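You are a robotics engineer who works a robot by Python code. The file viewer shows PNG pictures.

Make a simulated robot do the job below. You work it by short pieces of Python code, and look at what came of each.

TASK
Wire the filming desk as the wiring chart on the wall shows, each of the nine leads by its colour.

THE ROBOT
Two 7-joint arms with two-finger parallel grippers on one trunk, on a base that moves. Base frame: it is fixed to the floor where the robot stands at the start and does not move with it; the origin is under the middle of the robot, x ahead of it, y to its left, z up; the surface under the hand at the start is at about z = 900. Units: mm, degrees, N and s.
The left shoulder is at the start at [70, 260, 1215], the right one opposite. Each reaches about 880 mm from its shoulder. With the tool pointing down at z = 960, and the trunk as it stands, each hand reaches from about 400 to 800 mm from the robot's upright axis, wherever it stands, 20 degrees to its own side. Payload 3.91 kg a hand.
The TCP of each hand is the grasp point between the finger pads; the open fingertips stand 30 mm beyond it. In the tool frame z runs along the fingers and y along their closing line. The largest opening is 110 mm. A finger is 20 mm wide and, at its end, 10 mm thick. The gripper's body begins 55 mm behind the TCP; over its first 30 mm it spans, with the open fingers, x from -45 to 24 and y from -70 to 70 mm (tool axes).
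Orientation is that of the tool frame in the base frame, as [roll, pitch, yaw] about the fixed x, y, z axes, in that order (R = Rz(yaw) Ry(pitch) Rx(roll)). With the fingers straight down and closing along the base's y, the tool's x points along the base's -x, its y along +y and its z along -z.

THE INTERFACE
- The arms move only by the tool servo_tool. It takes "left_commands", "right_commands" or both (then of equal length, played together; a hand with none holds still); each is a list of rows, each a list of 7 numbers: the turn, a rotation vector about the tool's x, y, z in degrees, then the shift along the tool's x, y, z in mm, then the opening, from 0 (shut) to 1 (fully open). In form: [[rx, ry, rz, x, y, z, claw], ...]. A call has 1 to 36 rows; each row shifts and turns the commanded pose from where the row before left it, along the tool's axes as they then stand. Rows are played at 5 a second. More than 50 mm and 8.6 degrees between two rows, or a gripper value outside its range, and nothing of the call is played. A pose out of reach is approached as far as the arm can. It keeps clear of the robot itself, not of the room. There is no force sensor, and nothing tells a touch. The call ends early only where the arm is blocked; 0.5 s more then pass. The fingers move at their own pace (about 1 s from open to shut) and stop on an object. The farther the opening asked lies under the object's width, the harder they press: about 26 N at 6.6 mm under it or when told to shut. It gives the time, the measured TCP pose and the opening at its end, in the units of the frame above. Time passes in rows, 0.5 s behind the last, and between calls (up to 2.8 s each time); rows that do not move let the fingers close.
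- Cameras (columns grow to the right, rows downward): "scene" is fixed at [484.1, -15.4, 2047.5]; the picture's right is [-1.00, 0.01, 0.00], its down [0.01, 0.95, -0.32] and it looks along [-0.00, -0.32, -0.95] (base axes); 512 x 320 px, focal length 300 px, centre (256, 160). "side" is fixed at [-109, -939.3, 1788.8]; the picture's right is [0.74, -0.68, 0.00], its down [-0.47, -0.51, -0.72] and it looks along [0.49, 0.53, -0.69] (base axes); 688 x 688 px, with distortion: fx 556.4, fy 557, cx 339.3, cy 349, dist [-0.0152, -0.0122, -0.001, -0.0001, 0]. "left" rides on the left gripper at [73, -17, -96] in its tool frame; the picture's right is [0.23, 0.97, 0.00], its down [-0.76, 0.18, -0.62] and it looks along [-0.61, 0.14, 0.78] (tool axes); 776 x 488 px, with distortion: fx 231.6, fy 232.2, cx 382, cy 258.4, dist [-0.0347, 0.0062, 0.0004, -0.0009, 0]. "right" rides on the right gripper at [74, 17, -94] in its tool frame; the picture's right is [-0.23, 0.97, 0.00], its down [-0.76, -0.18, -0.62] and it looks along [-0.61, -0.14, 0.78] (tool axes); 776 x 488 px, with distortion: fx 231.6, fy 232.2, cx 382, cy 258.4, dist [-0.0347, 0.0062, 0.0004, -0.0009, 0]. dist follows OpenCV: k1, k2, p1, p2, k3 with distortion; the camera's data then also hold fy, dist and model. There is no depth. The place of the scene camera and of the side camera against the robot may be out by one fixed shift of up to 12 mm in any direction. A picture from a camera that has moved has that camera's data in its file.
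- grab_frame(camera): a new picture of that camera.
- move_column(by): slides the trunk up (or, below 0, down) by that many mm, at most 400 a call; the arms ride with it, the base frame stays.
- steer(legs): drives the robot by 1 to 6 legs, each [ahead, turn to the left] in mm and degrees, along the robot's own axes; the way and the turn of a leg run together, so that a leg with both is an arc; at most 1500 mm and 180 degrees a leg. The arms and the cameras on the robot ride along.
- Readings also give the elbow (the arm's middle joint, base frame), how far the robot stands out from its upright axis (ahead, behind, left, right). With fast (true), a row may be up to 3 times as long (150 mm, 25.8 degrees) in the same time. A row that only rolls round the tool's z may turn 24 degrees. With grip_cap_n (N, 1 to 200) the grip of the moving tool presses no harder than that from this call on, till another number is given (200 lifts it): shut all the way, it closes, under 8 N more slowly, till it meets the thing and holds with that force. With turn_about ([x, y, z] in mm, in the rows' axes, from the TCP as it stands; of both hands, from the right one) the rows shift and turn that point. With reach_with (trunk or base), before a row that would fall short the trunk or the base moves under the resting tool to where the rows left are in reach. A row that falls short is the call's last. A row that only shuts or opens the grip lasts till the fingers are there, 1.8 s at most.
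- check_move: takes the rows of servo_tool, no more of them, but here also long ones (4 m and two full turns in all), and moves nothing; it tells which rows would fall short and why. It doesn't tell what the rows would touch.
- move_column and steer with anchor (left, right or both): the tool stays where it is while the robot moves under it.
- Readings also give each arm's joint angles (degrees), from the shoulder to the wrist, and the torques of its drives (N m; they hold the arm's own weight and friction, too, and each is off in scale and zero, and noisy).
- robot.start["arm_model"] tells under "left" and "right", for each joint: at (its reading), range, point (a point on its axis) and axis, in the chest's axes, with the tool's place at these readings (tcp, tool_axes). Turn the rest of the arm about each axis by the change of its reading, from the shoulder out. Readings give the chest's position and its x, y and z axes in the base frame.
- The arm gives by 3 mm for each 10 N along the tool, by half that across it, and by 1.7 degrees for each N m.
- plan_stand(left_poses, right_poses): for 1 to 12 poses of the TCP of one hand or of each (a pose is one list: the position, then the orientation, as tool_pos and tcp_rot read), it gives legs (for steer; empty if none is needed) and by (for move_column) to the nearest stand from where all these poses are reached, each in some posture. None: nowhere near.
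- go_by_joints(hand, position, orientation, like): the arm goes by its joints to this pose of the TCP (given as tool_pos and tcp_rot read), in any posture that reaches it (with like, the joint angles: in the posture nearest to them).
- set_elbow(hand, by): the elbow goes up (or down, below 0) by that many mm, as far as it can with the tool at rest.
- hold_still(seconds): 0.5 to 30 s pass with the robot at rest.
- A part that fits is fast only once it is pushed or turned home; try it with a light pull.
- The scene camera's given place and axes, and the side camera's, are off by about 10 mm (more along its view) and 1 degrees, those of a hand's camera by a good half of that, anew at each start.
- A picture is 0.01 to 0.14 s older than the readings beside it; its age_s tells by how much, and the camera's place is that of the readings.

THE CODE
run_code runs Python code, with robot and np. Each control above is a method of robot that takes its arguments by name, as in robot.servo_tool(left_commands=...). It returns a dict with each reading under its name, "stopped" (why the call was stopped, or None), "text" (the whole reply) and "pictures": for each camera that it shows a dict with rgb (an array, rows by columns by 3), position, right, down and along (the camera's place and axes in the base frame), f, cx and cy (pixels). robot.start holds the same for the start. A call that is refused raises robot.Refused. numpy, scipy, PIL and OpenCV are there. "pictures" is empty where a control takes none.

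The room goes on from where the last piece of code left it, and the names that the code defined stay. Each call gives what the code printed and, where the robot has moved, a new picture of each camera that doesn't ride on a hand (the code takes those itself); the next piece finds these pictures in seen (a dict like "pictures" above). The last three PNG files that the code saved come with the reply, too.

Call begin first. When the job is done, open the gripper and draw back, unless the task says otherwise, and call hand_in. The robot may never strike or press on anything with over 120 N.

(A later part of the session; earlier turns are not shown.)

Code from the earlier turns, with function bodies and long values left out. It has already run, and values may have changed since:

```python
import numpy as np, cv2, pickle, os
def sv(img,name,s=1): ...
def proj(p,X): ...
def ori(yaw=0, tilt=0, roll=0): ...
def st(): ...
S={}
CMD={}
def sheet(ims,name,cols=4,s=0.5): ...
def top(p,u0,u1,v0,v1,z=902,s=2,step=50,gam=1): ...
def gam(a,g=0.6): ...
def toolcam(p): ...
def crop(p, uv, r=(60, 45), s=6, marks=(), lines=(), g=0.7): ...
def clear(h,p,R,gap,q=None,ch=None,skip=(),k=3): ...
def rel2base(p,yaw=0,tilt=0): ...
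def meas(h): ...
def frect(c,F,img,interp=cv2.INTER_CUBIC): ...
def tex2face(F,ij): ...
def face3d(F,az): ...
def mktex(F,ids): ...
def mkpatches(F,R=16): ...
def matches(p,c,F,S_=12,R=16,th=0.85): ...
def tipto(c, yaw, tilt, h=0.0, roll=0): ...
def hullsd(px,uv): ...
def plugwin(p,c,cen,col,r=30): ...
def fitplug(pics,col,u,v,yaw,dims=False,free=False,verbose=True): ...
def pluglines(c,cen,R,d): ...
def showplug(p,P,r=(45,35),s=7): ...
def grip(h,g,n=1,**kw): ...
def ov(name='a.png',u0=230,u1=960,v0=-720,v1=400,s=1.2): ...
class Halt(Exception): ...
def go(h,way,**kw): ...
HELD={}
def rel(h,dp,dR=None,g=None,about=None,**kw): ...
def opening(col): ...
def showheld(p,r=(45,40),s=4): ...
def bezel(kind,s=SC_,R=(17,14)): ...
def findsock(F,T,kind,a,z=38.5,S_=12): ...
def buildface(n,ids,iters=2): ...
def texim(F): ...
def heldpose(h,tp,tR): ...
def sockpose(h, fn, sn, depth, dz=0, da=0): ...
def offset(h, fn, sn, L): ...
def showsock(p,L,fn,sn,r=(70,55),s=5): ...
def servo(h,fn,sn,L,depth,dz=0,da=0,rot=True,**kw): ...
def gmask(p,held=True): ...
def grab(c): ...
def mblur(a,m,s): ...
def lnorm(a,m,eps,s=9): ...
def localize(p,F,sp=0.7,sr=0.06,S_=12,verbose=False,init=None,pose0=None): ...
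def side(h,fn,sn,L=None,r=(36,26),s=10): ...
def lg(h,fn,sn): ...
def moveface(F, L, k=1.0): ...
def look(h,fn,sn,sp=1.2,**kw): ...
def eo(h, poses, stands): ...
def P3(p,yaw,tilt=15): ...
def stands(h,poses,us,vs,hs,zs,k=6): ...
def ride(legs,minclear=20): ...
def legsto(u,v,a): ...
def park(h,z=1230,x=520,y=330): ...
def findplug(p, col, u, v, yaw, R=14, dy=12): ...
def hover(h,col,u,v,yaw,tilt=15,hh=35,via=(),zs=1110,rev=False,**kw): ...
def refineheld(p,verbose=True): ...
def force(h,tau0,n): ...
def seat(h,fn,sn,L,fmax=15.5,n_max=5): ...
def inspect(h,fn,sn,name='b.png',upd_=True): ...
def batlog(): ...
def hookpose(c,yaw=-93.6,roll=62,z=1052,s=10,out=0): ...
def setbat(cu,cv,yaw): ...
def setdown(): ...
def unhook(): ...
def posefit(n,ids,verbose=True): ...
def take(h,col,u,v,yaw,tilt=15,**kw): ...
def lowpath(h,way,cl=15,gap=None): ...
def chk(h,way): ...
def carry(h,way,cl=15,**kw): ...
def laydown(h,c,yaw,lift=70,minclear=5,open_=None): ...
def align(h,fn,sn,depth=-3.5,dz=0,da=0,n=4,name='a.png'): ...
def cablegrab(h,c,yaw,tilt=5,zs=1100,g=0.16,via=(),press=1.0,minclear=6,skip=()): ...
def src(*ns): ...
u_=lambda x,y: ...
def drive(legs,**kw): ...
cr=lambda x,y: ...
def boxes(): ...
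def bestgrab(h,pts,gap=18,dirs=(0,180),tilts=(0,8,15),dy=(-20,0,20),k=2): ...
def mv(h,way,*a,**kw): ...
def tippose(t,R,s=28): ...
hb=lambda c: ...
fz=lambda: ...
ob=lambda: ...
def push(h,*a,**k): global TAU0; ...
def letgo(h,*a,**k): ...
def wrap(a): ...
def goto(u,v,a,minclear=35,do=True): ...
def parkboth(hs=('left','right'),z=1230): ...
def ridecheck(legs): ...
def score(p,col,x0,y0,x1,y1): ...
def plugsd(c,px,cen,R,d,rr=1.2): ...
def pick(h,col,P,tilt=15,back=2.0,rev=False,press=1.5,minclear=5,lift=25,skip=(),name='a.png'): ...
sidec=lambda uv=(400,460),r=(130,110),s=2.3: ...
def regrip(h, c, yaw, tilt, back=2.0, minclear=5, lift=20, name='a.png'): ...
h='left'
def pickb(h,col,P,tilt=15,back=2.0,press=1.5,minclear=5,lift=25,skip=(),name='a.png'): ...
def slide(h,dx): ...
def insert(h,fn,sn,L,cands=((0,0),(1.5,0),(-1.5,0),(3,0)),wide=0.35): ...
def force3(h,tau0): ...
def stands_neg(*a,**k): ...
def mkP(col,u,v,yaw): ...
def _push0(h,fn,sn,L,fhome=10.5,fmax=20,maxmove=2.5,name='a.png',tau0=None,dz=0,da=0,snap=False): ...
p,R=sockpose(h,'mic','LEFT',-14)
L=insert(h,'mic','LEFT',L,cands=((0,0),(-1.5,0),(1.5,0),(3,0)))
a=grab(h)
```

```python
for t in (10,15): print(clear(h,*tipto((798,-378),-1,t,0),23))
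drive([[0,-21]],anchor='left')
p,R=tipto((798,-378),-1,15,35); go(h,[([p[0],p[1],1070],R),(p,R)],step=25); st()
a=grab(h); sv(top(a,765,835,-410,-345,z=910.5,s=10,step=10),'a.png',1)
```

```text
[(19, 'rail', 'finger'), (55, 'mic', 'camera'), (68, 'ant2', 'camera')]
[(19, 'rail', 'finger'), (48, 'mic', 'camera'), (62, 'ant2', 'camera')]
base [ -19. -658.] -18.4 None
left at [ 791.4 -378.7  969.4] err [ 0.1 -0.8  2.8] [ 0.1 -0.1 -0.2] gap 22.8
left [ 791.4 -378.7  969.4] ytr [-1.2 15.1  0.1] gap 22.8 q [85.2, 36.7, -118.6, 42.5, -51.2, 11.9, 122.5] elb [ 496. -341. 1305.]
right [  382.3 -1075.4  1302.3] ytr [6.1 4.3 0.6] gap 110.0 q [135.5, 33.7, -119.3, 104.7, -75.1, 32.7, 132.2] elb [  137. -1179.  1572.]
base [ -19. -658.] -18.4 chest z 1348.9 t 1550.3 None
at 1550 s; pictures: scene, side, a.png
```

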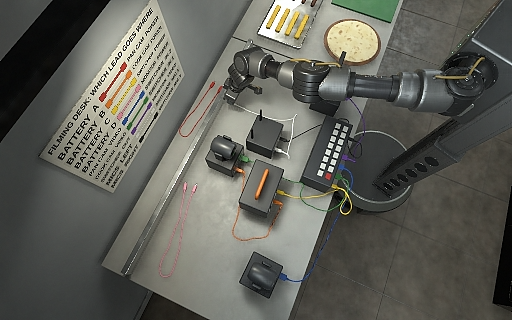

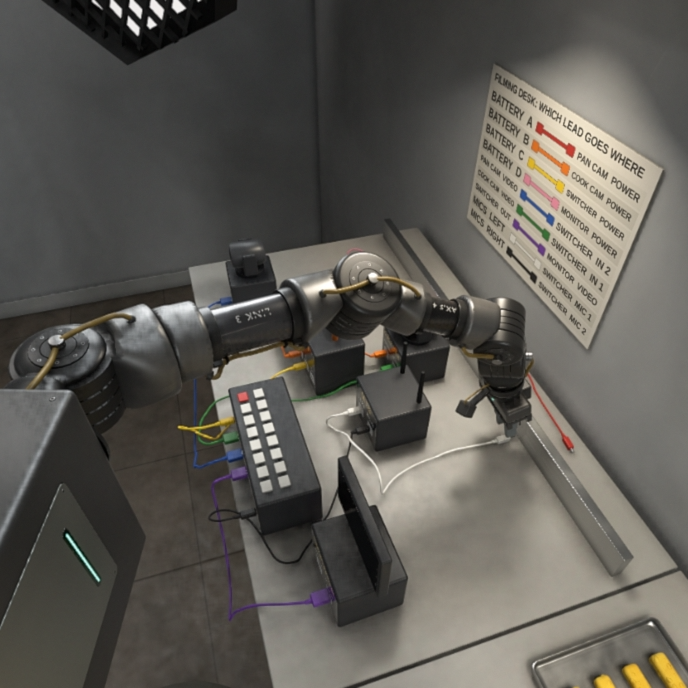

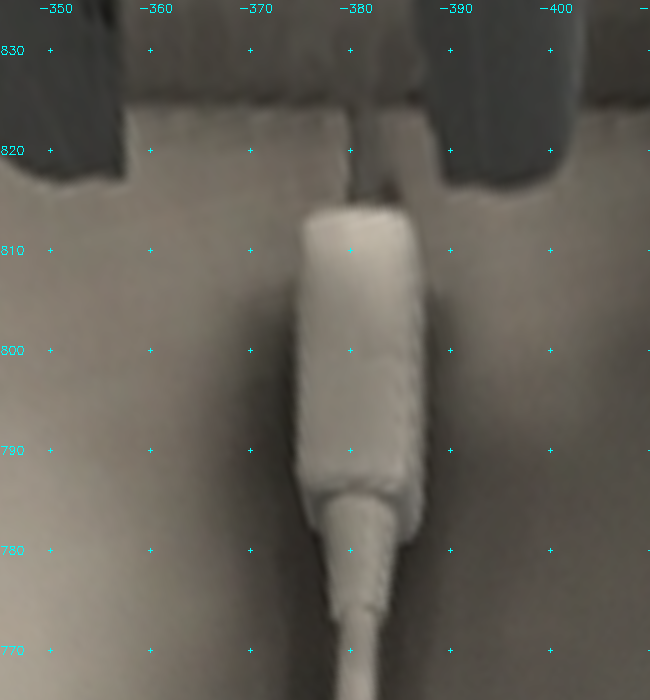

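```python
P=mkP('white',799.0,-380.6,-1.2); b,c=pickb(h,'white',P,lift=1.5)
rel(h,[-12,0,10],step=6); rel(h,[-15,-5,30],step=12); c=grab(h)
sv(np.hstack([showheld(c,(30,36),8),crop(c,proj(toolcam(c),HELD[h]['c']),(30,36),8,g=1.0)]),'b.png',1)
```

```text
white plug [ 798.99 -380.12   -2.64] rms 0.46 n 634
lateral 0.5 along -0.0
gap 10.9 TCP z 932.3 expected 931.6 pitch 15.14 [-2.06  0.15 26.5 ]
at 1556 s; pictures: scene, side, a.png, b.png
```

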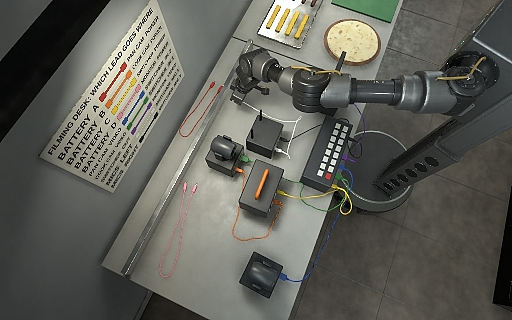

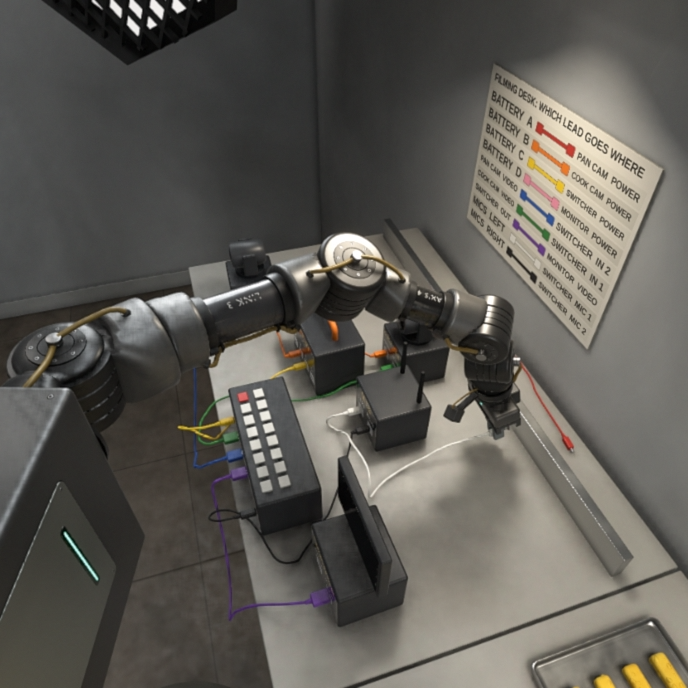

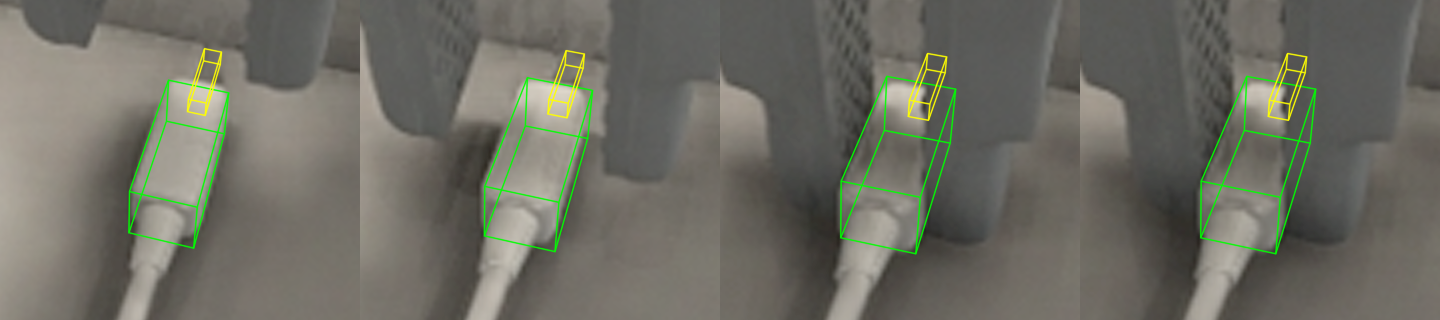

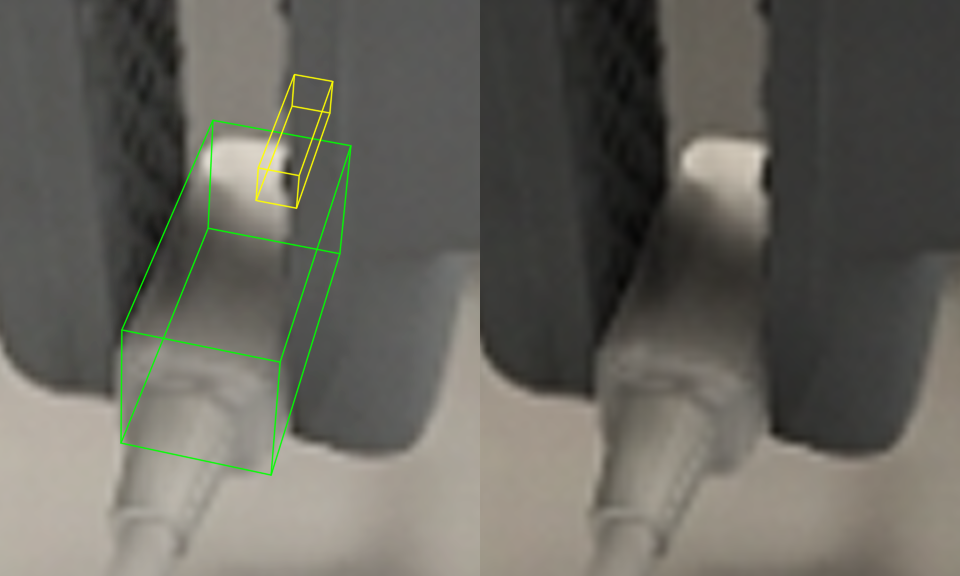

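```python
slide(h,-1.5); R0=CMD[h][1]
go(h,[([740,-430,1040],ori(-10,15)),([650,-470,1100],ori(-40,15))],step=28)
drive([[0,20.5]],anchor='left')
W=[([570,-425,1130],ori(-45,15)),([505,-405,1170],ori(-40,12)),([480,-432,1190],ori(-35,10))]
go(h,W,step=28); im1=sidec((400,480),(150,120),2)
print(ridecheck([[-150,0]])); drive([[-150,0]]); st(); im2=sidec((330,500),(150,120),2)
sheet([im1,im2],'a.png',2,1)
```

```text
left at [ 650.  -469.8 1100.8] err [0.  0.2 0.8] [ 0.1 -0.2  0.1] gap 10.9
base [ -16. -657.] 1.6 None
left at [ 479.8 -431.9 1192.2] err [-0.2  0.1  2.2] [-0.1 -0.1 -0.1] gap 10.9
((23, 'screen', 'finger', 'left'), array([-166., -662.,    2.]))
base [-167. -663.] 1.7 None
left [ 331.8 -438.3 1192.1] ytr [-35.    9.9  -0.1] gap 10.9 q [116.7, 34.5, -108.1, 116.0, -70.8, 11.5, 135.0] elb [ 190. -198. 1485.]
right [ 352.3 -915.2 1302.1] ytr [26.5  4.1  0.7] gap 110.0 q [135.1, 33.8, -118.6, 104.6, -75.9, 32.6, 131.9] elb [  162. -1103.  1572.]
base [-167. -663.] 1.7 chest z 1347.8 t 1570.2 None
at 1570 s; pictures: scene, side, a.png
```

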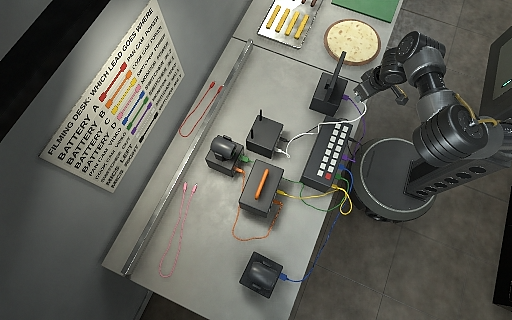

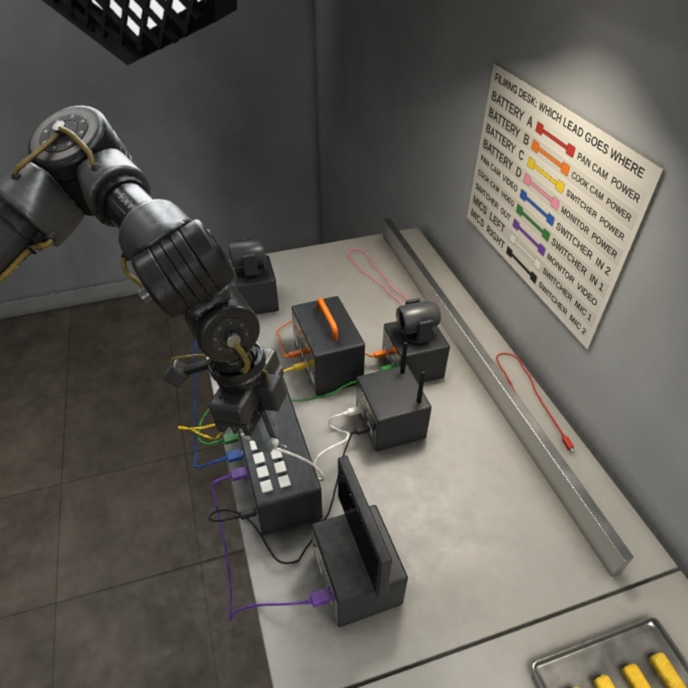

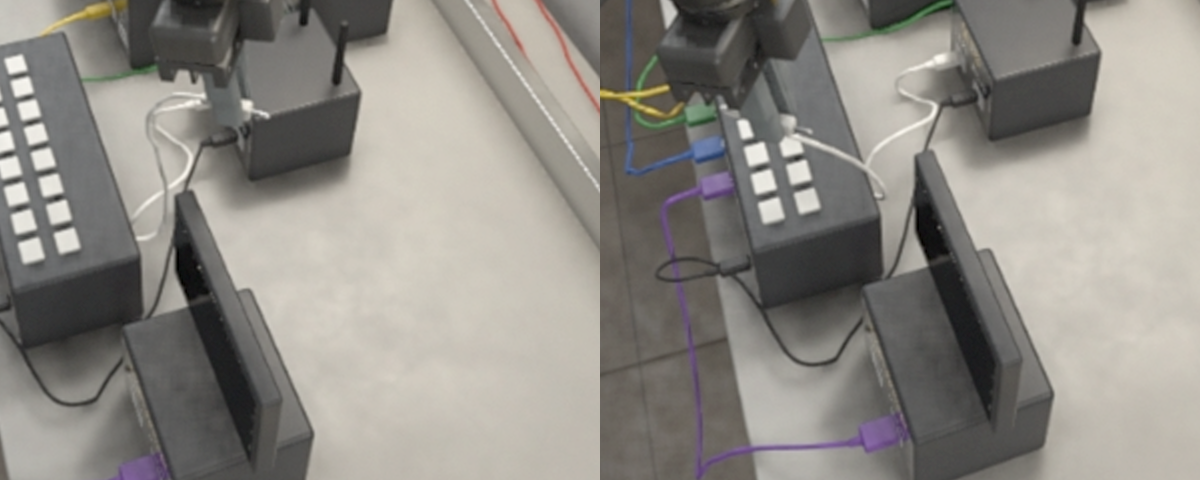

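```python
drive([[-125,0]],anchor='left'); ims=[]
go(h,[([315,-520,1150],ori(-30,12)),([295,-545,1070],ori(-20,13))],step=22); ims.append(sidec((300,490),(110,100),2.3))
go(h,[([280,-530,1005],ori(-15,15))],step=18); ims.append(sidec((300,490),(110,100),2.3))
sheet(ims,'a.png',2,1); sv(gam(grab(h)['rgb'][::-1,::-1].copy(),0.6),'b.png',1.3)
```

```text
base [-296. -667.] 1.7 None
left at [ 294.  -545.3 1069.6] err [-1.  -0.3 -0.4] [0.2 0.2 0.1] gap 10.9
left at [ 280.4 -529.2 1007.3] err [0.4 0.8 2.3] [-0.  -0.1 -0.2] gap 10.9
at 1579 s; pictures: scene, side, a.png, b.png
```

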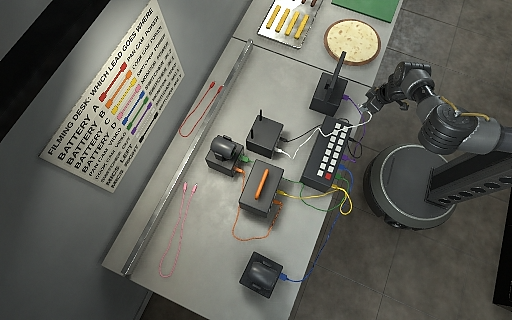

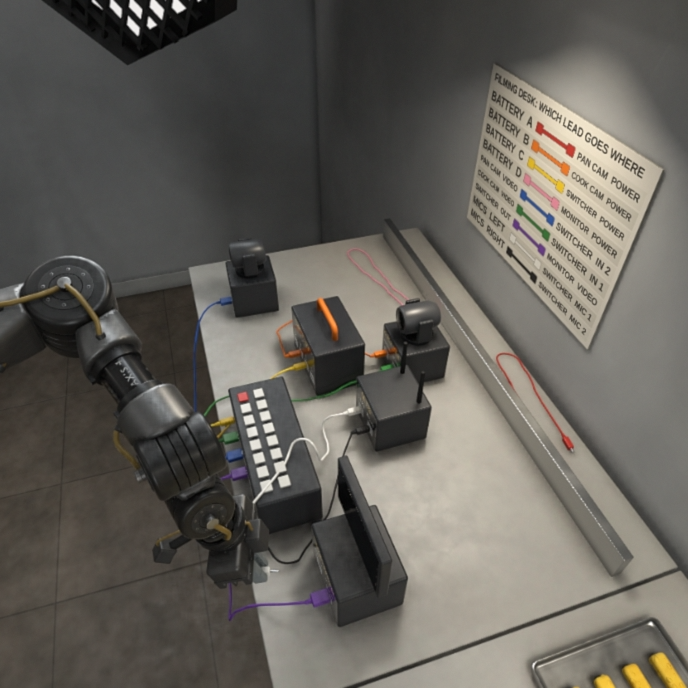

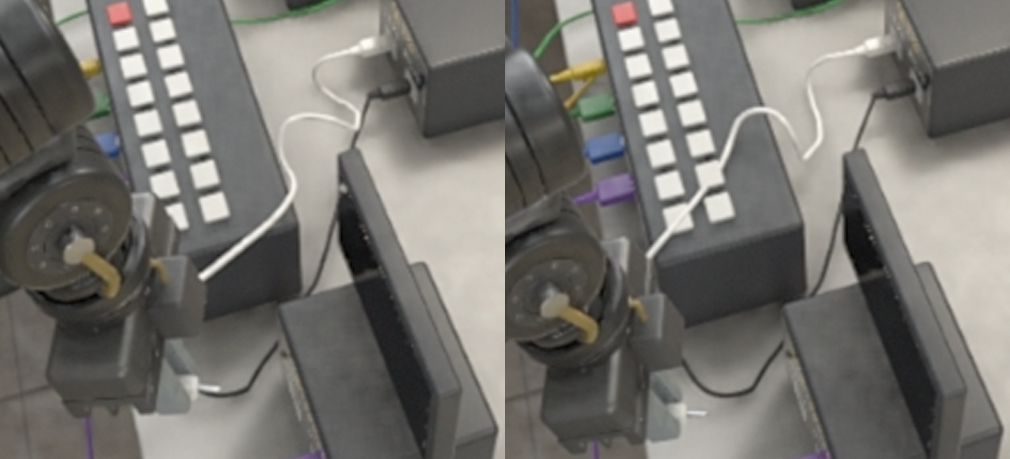

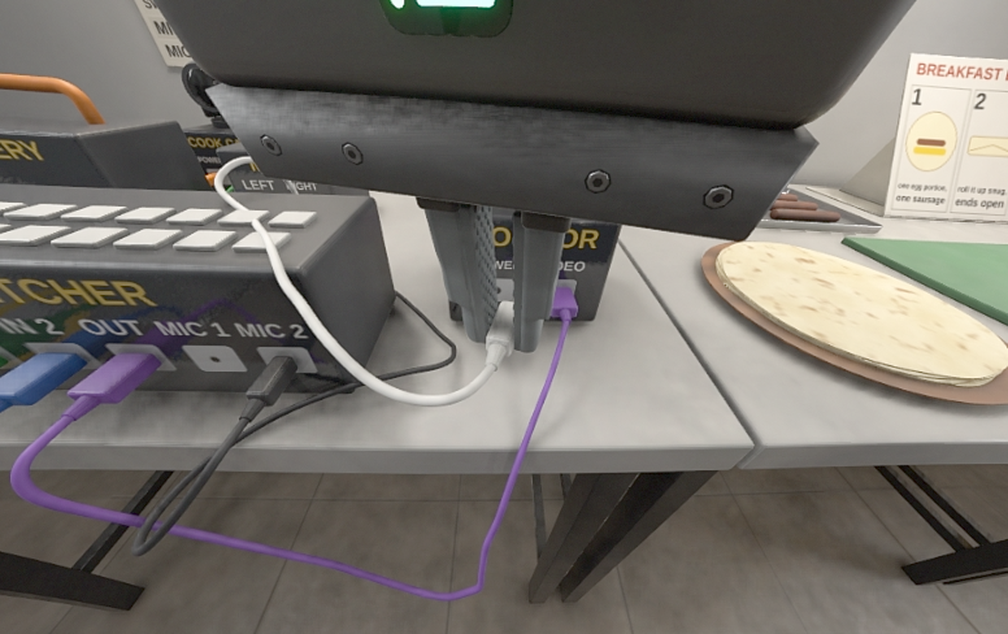

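```python
ims=[]
W=[([290,-550,1110],ori(-35,12)),([310,-620,1130],ori(-70,10))]
go(h,W,step=20); ims.append(sidec((310,490),(110,110),2.2)); sc1=grab('scene')
go(h,[([315,-680,1080],ori(-80,10))],step=15); ims.append(sidec((310,490),(110,110),2.2)); sc2=grab('scene')
sheet(ims,'a.png',2,1); sheet([crop(s_,(325,125),(60,50),5)[::-1,::-1].copy() for s_ in (sc1,sc2)],'b.png',2,1)
```

```text
left at [ 310.4 -619.4 1128. ] err [ 0.4  0.6 -2. ] [-0.2 -0.2  0. ] gap 10.9
left at [ 315.5 -681.3 1079.1] err [ 0.5 -1.3 -0.9] [0.2 0.  0.2] gap 10.9
at 1584 s; pictures: scene, side, a.png, b.png
```

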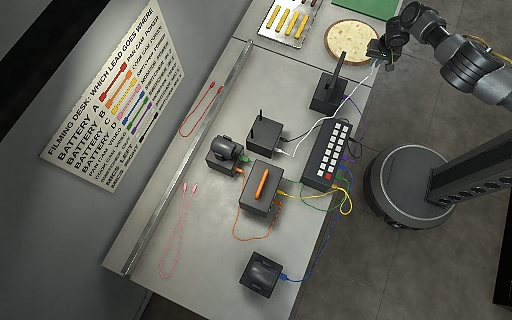

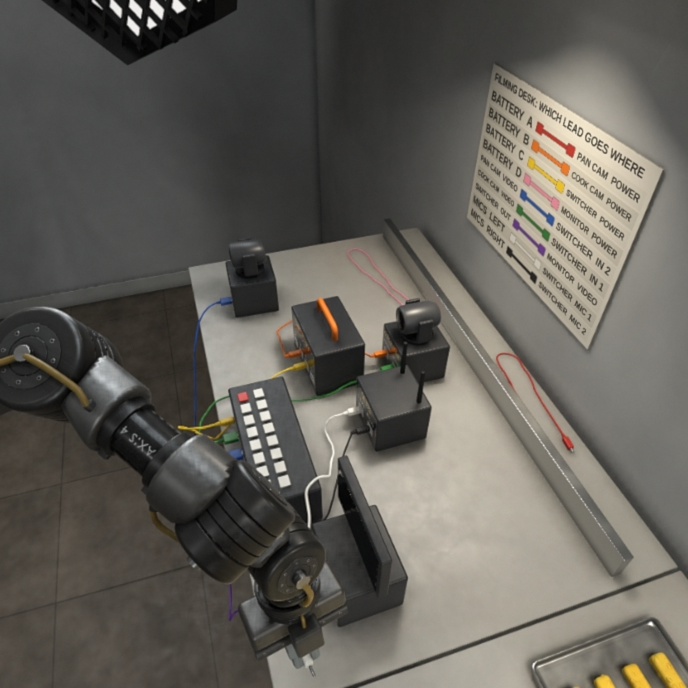

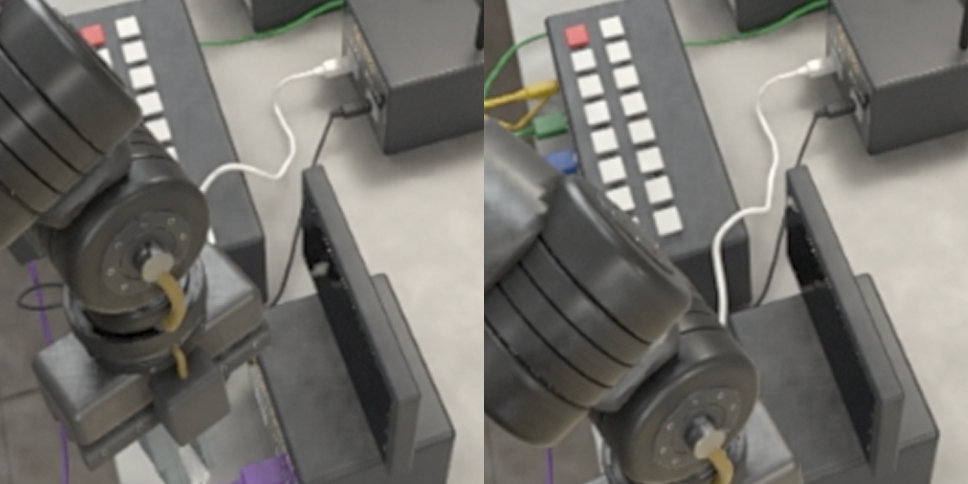

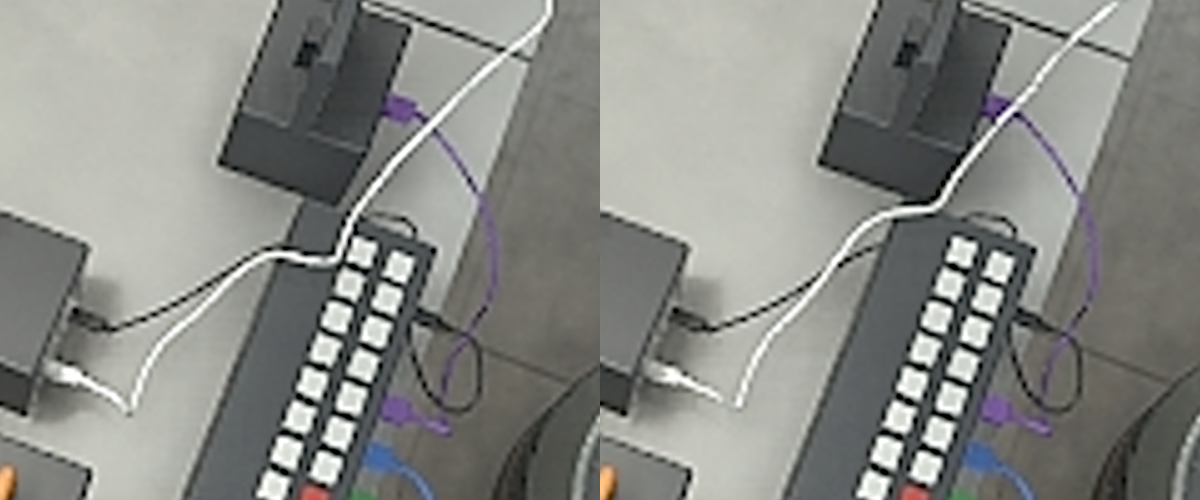

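```python
ims=[]
go(h,[([318,-705,1030],ori(-85,10))],step=12,minclear=8); ims.append(sidec((310,490),(110,110),2.2)); sc1=grab('scene')
go(h,[([318,-712,975],ori(-85,10))],step=12,minclear=8); ims.append(sidec((310,490),(110,110),2.2)); sc2=grab('scene')
sheet(ims,'a.png',2,1); sheet([crop(s_,(325,125),(60,50),5)[::-1,::-1].copy() for s_ in (sc1,sc2)],'b.png',2,1)
```

```text
left at [ 317.1 -704.1 1033.3] err [-0.9  0.9  3.3] [-0.   0.1 -0. ] gap 10.9
left at [ 316.3 -711.5  973.9] err [-1.7  0.5 -1.1] [ 0.1  0.1 -0. ] gap 10.9
at 1587 s; pictures: scene, side, a.png, b.png
```

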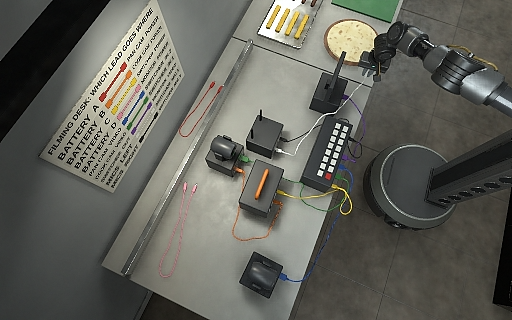

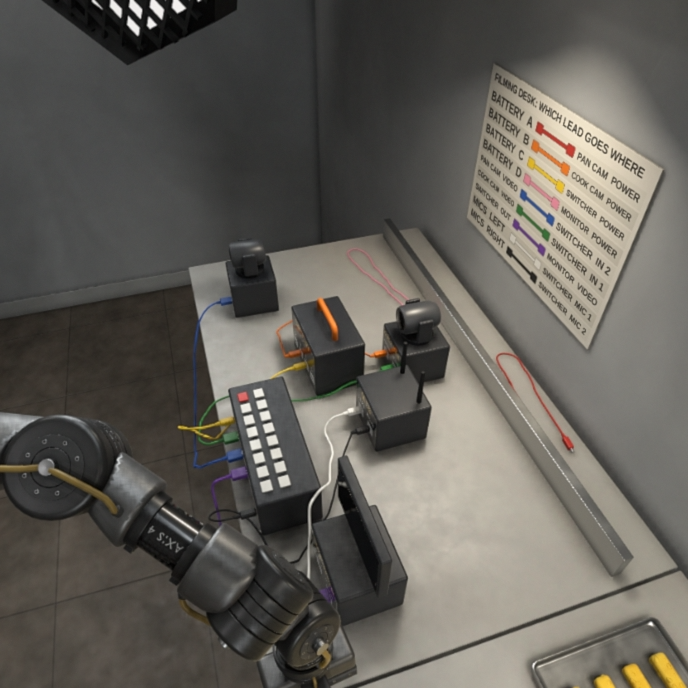

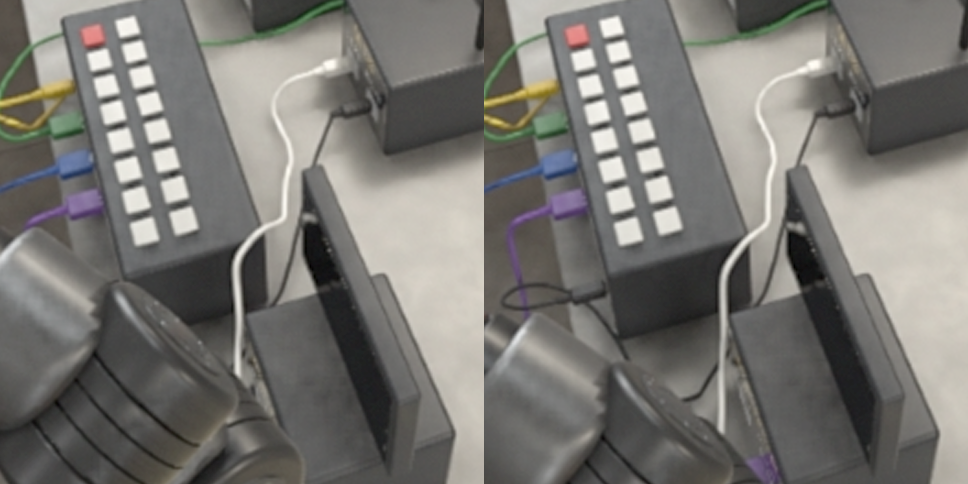

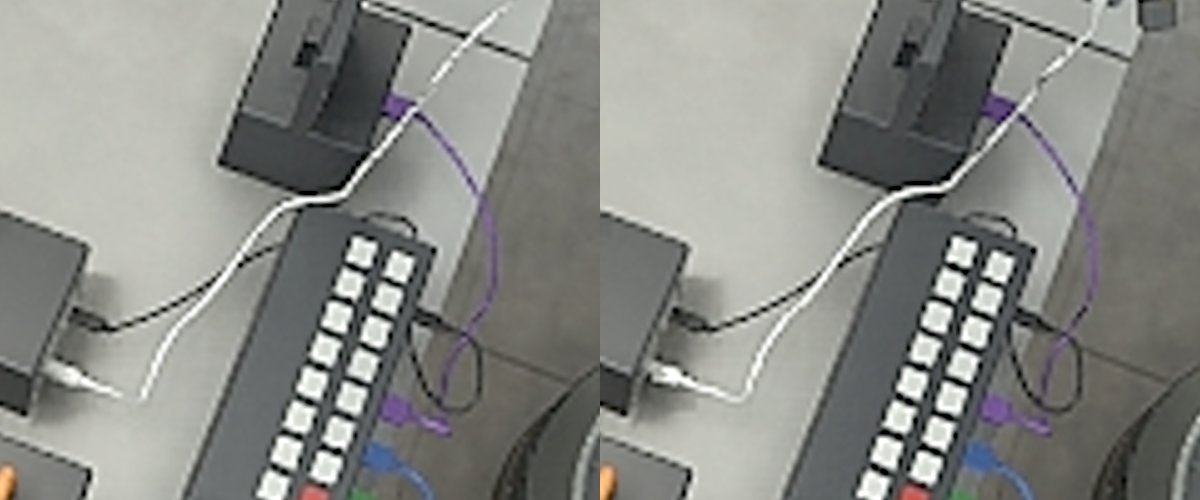

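```python
ims=[]; scs=[]
go(h,[([305,-722,950],ori(-90,10))],step=8,minclear=8,al=0); tau0=np.array(S[h+'_joint torques'])
for q in ([296,-737,948],[284,-748,948]):
    go(h,[(q,ori(-95,10))],step=6,minclear=8,al=0,quiet=True); print(np.round(force3(h,tau0),1)); ims.append(sidec((310,490),(110,110),2.2)); scs.append(grab('scene'))
sheet(ims,'a.png',2,1); sheet([crop(s_,(325,115),(60,55),5)[::-1,::-1].copy() for s_ in scs],'b.png',2,1)
```

```text
left at [ 305.4 -723.4  949.8] err [ 0.4 -1.4 -0.2] [-0.4  0.1 -0.2] gap 10.9
[-0.2 -0.4 -2.2]
[-0.7 -0.4 -1.5]
at 1590 s; pictures: scene, side, a.png, b.png
```

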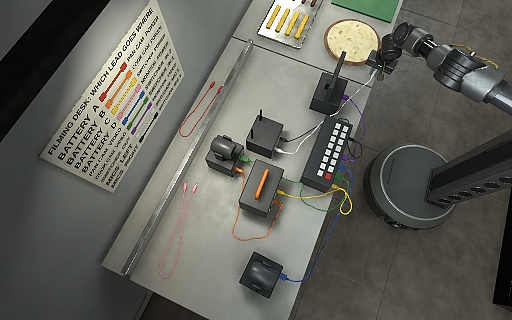

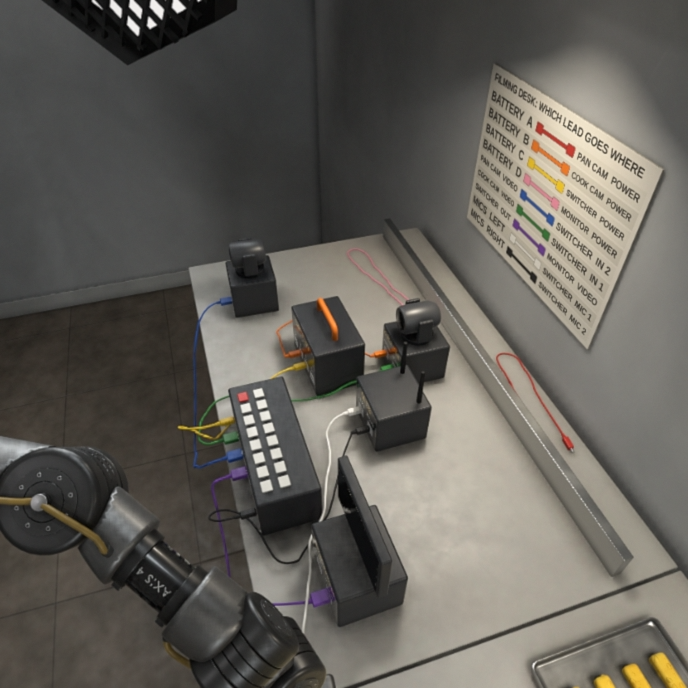

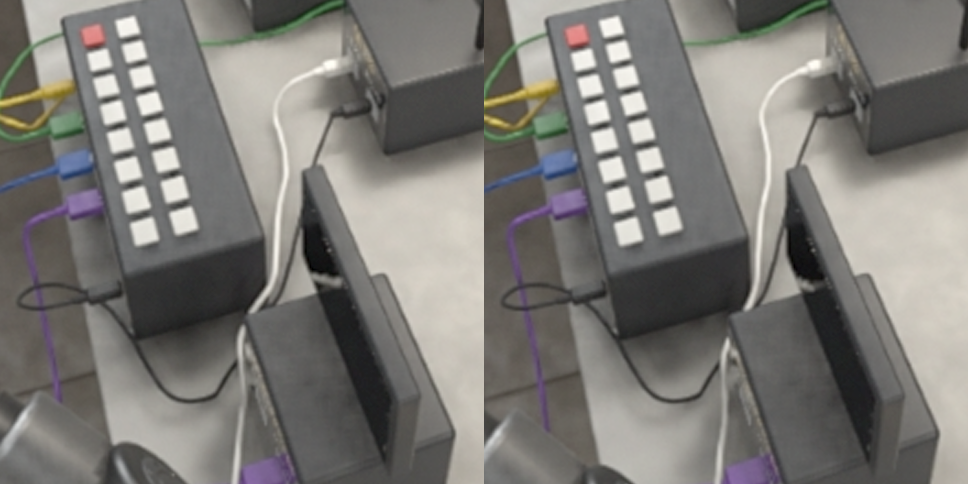

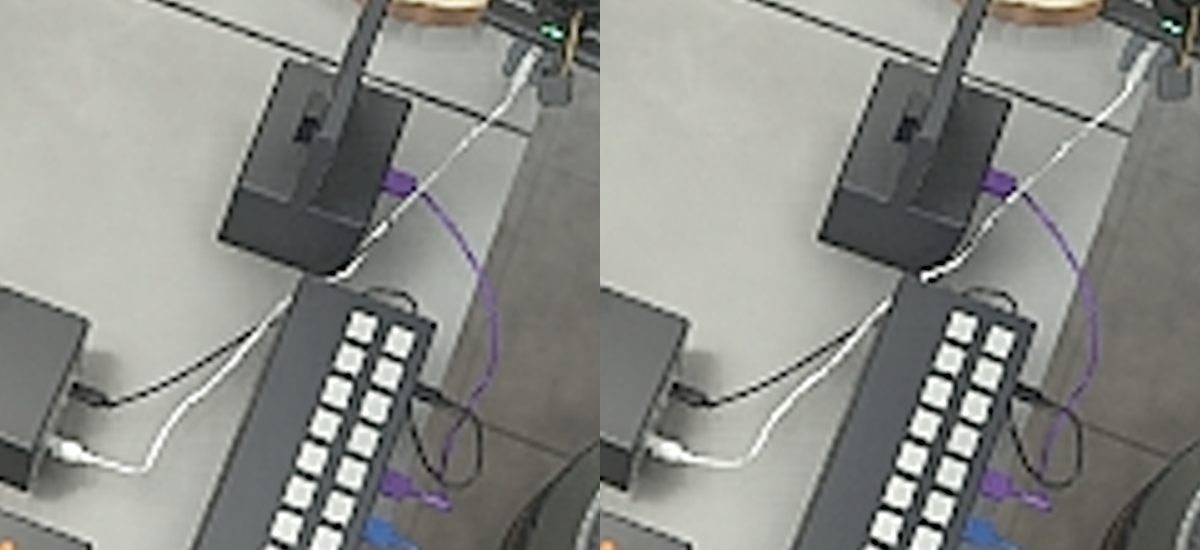

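```python
ims=[]
go(h,[([240,-690,955],ori(-88,11)),([195,-625,968],ori(-72,12)),([178,-550,985],ori(-48,13))],step=18,minclear=8); ims.append(sidec((270,490),(110,110),2.2))
go(h,[([182,-480,998],ori(-24,14)),([192,-410,998],ori(-8,15)),([205,-366,990],ori(0,15))],step=18,minclear=8); ims.append(sidec((270,490),(110,110),2.2))
sheet(ims,'a.png',2,1); sv(gam(grab(h)['rgb'][::-1,::-1].copy(),0.6),'b.png',1.3)
```

```text
left at [ 177.5 -549.2  983.8] err [-0.5  0.8 -1.2] [-0.   0.  -0.2] gap 10.9
left at [ 205.5 -365.7  990.9] err [0.5 0.3 0.9] [-0.2 -0.   0. ] gap 10.9
at 1597 s; pictures: scene, side, a.png, b.png
```

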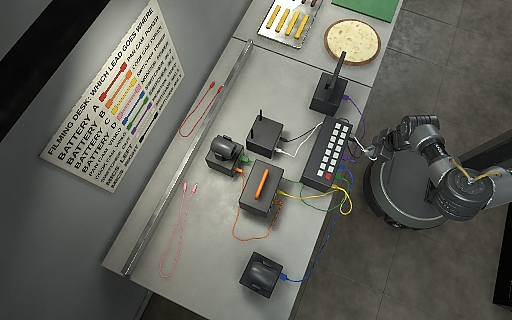

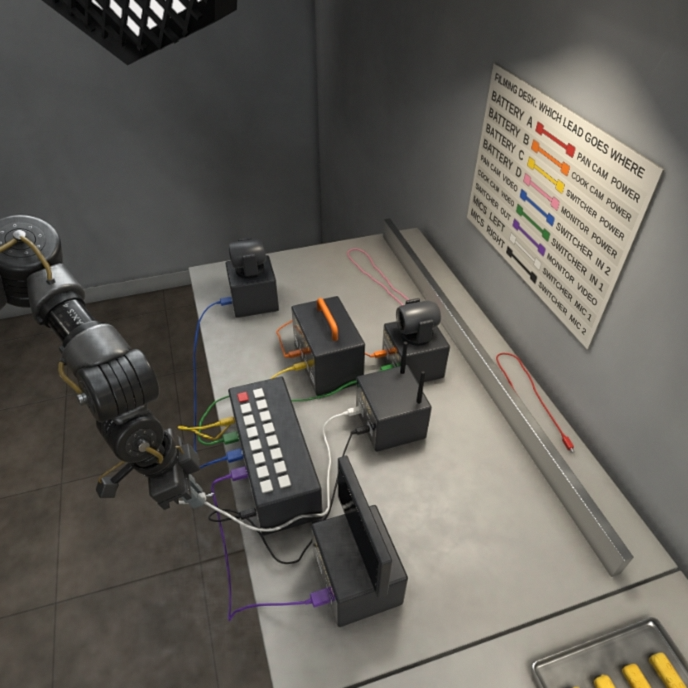

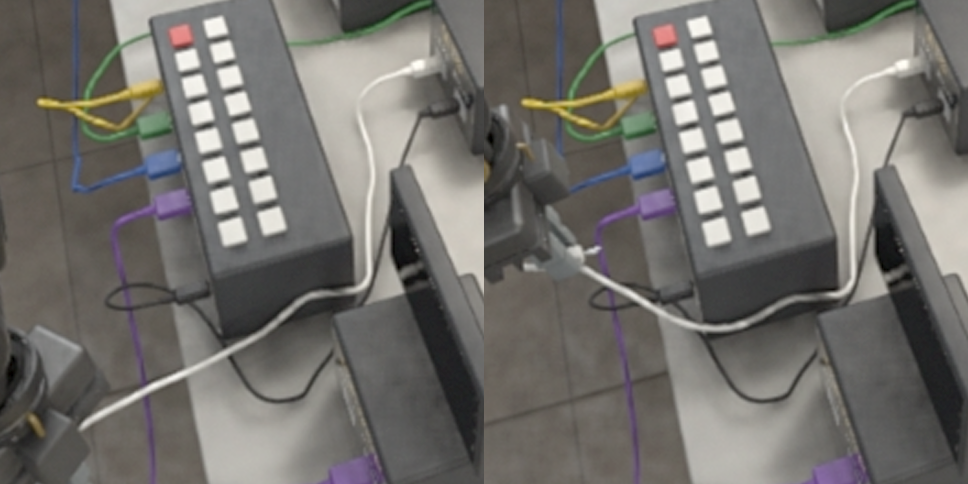

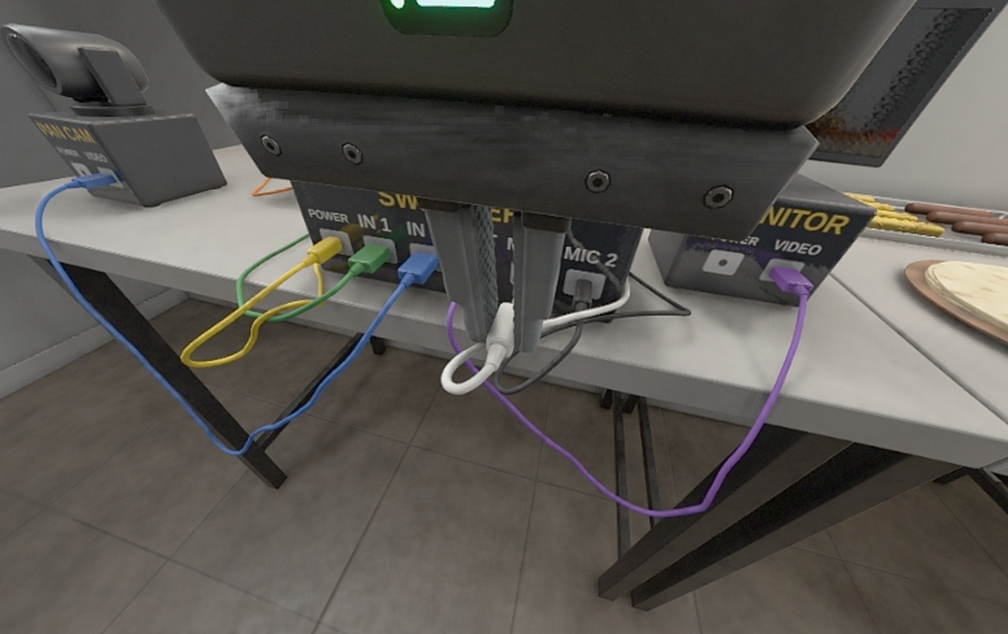

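```python
p,R=sockpose(h,'sw','MIC1',-14); print(p)
go(h,[(p+[-22,0,6],R),(p,R)],step=12,minclear=8)
L=align(h,'sw','MIC1'); sv(gam(L['pic']['rgb'][::-1,::-1].copy(),0.6),'b.png',1.3)
```

```text
[ 253.4948655  -364.12298366  963.49913366]
left at [ 253.4 -363.7  962.9] err [-0.1  0.4 -0.6] [-0.1  0.1 -0.2] gap 10.9
depth,right,up [-13.8    0.48  -0.73] ypr [-0.1  0.1 -0.1] n 245 med 0.74 d [ 0.3  0.1 -0.3 -0.1] sd [0.12 0.07 0.09 0.07]
face [ 301.6 -291.7  900. ] 0.12
depth,right,up [-4.05 -0.18 -0.03] ypr [ 0.3 -0.3  0. ] n 260 med 0.76 d [-0.7  0.6 -0.6  0.1] sd [0.11 0.06 0.08 0.07]
at 1599 s; pictures: scene, side, a.png, b.png
```

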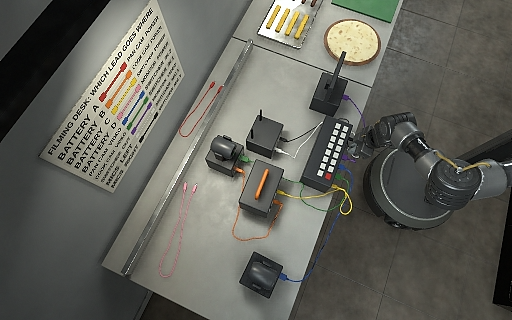

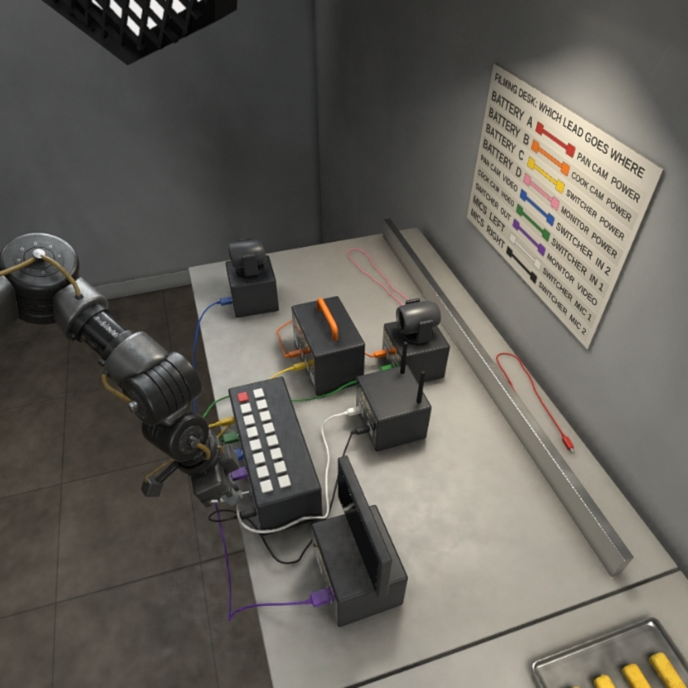

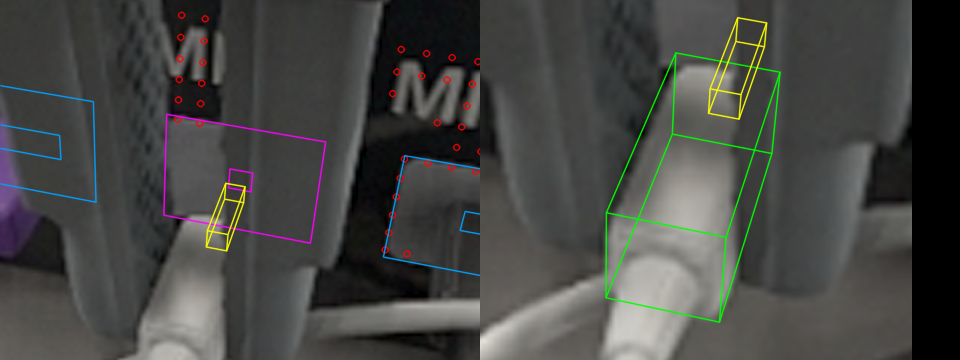

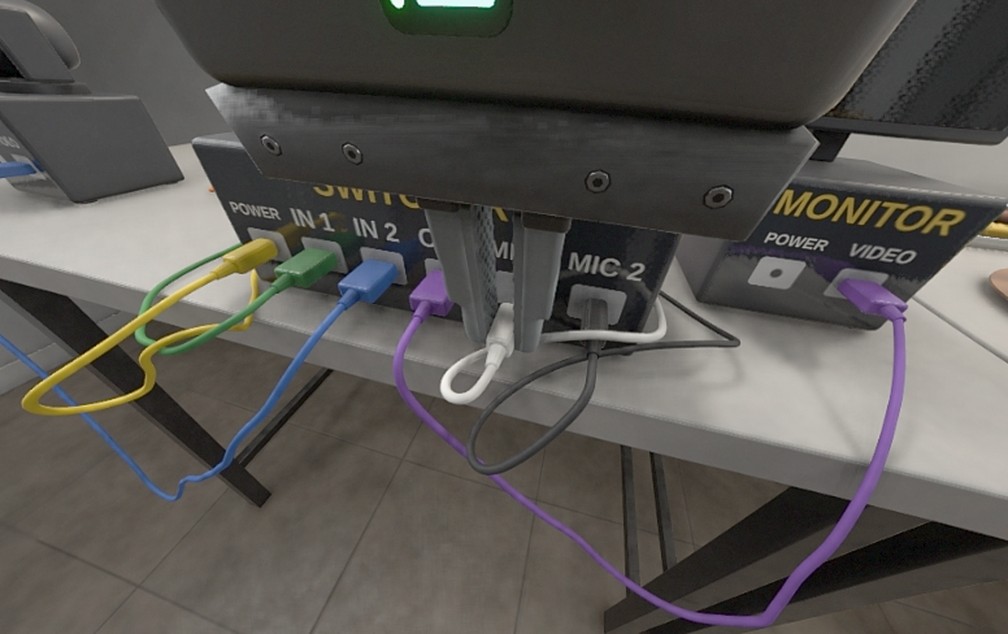

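```python
L=insert(h,'sw','MIC1',L,cands=((0,0),(1.5,0),(-1.5,0),(3,0)),wide=0.3)
```

```text
-1N(z1) -2.9(-0.4,-0.2) | -0N(z1) -2.2(-0.8,-0.2) | 1N(z1) -1.1(-0.0,-0.6) | 1N(z0) -0.6(-0.1,-0.4) | 1N(z0) 0.6(-0.1,0.7) | 2N(z-2) 2.4(-0.0,0.6) | 2N(z-1) 2.7(-0.1,0.6) | 2N(z-2) 5.2(-0.0,0.7) | 4N(z1) 6.1(-0.1,0.7) | 6N(z-2) 7.1(-0.1,0.7) | 8N(z-1) 7.7(-0.1,0.7) | 10N(z-2) 8.5(-0.1,0.7) | 7N(z-1) 12.4(-0.1,0.8) | 10N(z-5) 12.4(-0.1,0.7) | 11N(z-1) 12.4(-0.0,0.8)
END home snap True ypr [0.4 0.3 0.2] n 311
face [ 301.  -291.8  900. ] 0.12
pull F -5.3 depth,right,up [12.32 -0.05  0.87] ypr [ 0.2 -0.6  0.1] n 310 med 0.8 d [-1.1  0.2 -0.9  0.2] sd [0.1  0.06 0.08 0.07]
loc n 348 med 0.67 d [-1.87 -0.64 -0.82] [ 0.03  0.01 -0.    0.21] sd [0.1  0.06 0.09 0.07]
face [ 302.6 -291.2  900. ] 0.32
at 1612 s; pictures: scene, side, a.png, b.png
```

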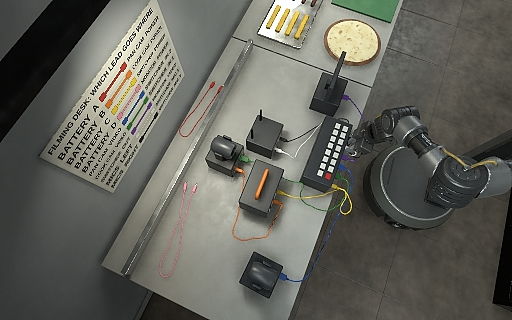

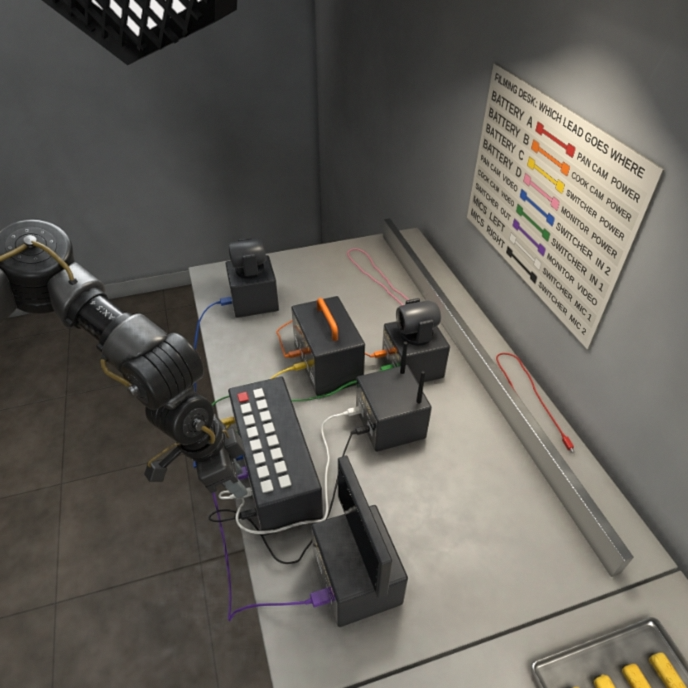

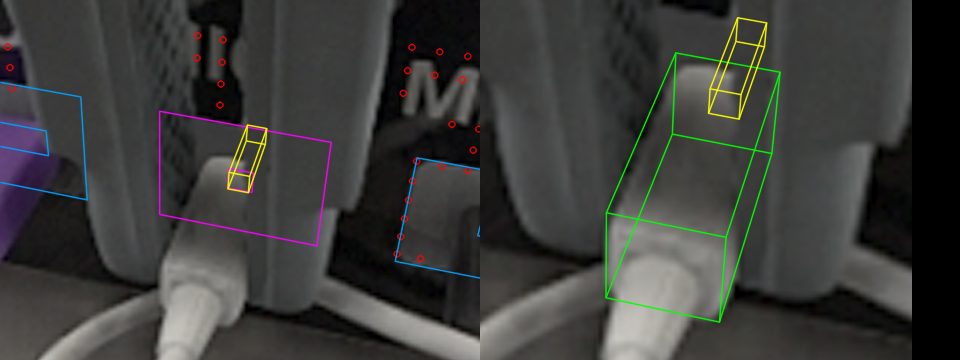

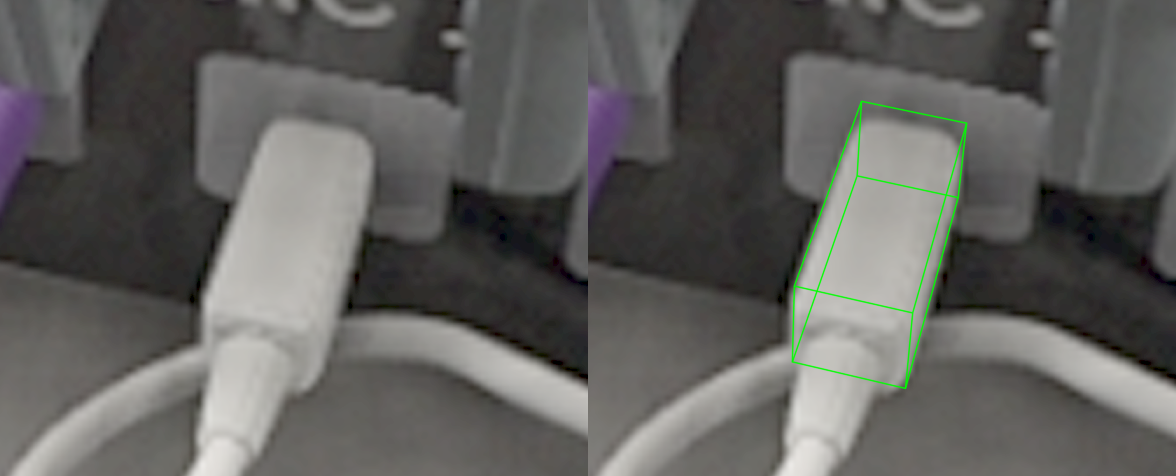

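```python
go(h,[([262,-364,1100],ori(0,15))],step=30,minclear=3); parkboth(('left',)); st()
pp=tipto((775,10),-80,15,0)[0]
stands('left',[P3(pp,-80,15)],[0,60,110],[-350,-280,-200],[-5,5],[1280,1350])
stands('left',[P3([452,-135,964],0,15)],[-190,-130,-60,0,60],[-350,-280],[-5,5],[1280,1350])
goto(60,-280,-3,do=False)
```

```text
left at [ 262.4 -363.6 1102.5] err [0.4 0.4 2.5] [0.1 0.  0.5] gap 33.0
left [ 203.5 -382.6 1230.6] ytr [-23.1   5.2  -0.1] gap 33.0 q [127.3, 36.8, -117.3, 111.1, -72.2, 22.3, 137.2] elb [  25. -190. 1526.]
right [ 222.  -920.3 1302. ] ytr [26.5  4.1  0.6] gap 110.0 q [135.5, 33.7, -118.6, 104.2, -76.3, 33.2, 131.5] elb [   32. -1105.  1569.]
base [-296. -667.] 1.7 chest z 1342.2 t 1614.2 None
(110, -200, -5, 1350) [31.] [  81   27 -110   58  -53   16   51]
(110, -280, -5, 1350) [30.] [  81   33 -112   54  -54   20   43]
(110, -350, -5, 1350) [30.] [  81   36 -115   47  -54   27   34]
(110, -200, 5, 1280) [28.] [  89   10 -118   46  -56   28   50]
(60, -200, -5, 1280) [28.] [  89   19 -119   43  -56   31   48]
(110, -200, -5, 1280) [28.] [  90   30 -113   67  -56   17   56]
(-190, -350, 5, 1350) [23.] [  83   15 -106   66  -61  -10  137]
(-190, -350, -5, 1350) [22.] [  84   31 -106   81  -62  -15  144]
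(-130, -350, 5, 1350) [21.] [  84   21 -107   85  -63  -17  148]
(-190, -280, 5, 1350) [21.] [  82    6 -105   61  -63  -11  140]
(-190, -350, 5, 1280) [20.] [  93   16 -110   73  -64   -4  143]
(-190, -280, -5, 1350) [20.] [  83   22 -104   77  -64  -16  150]
(52, 'lamp3', 'elbow', 'left') [[0.0, 46.0], [526.0, 0.0], [0.0, -50.0]]
at 1614 s; pictures: scene, side
```

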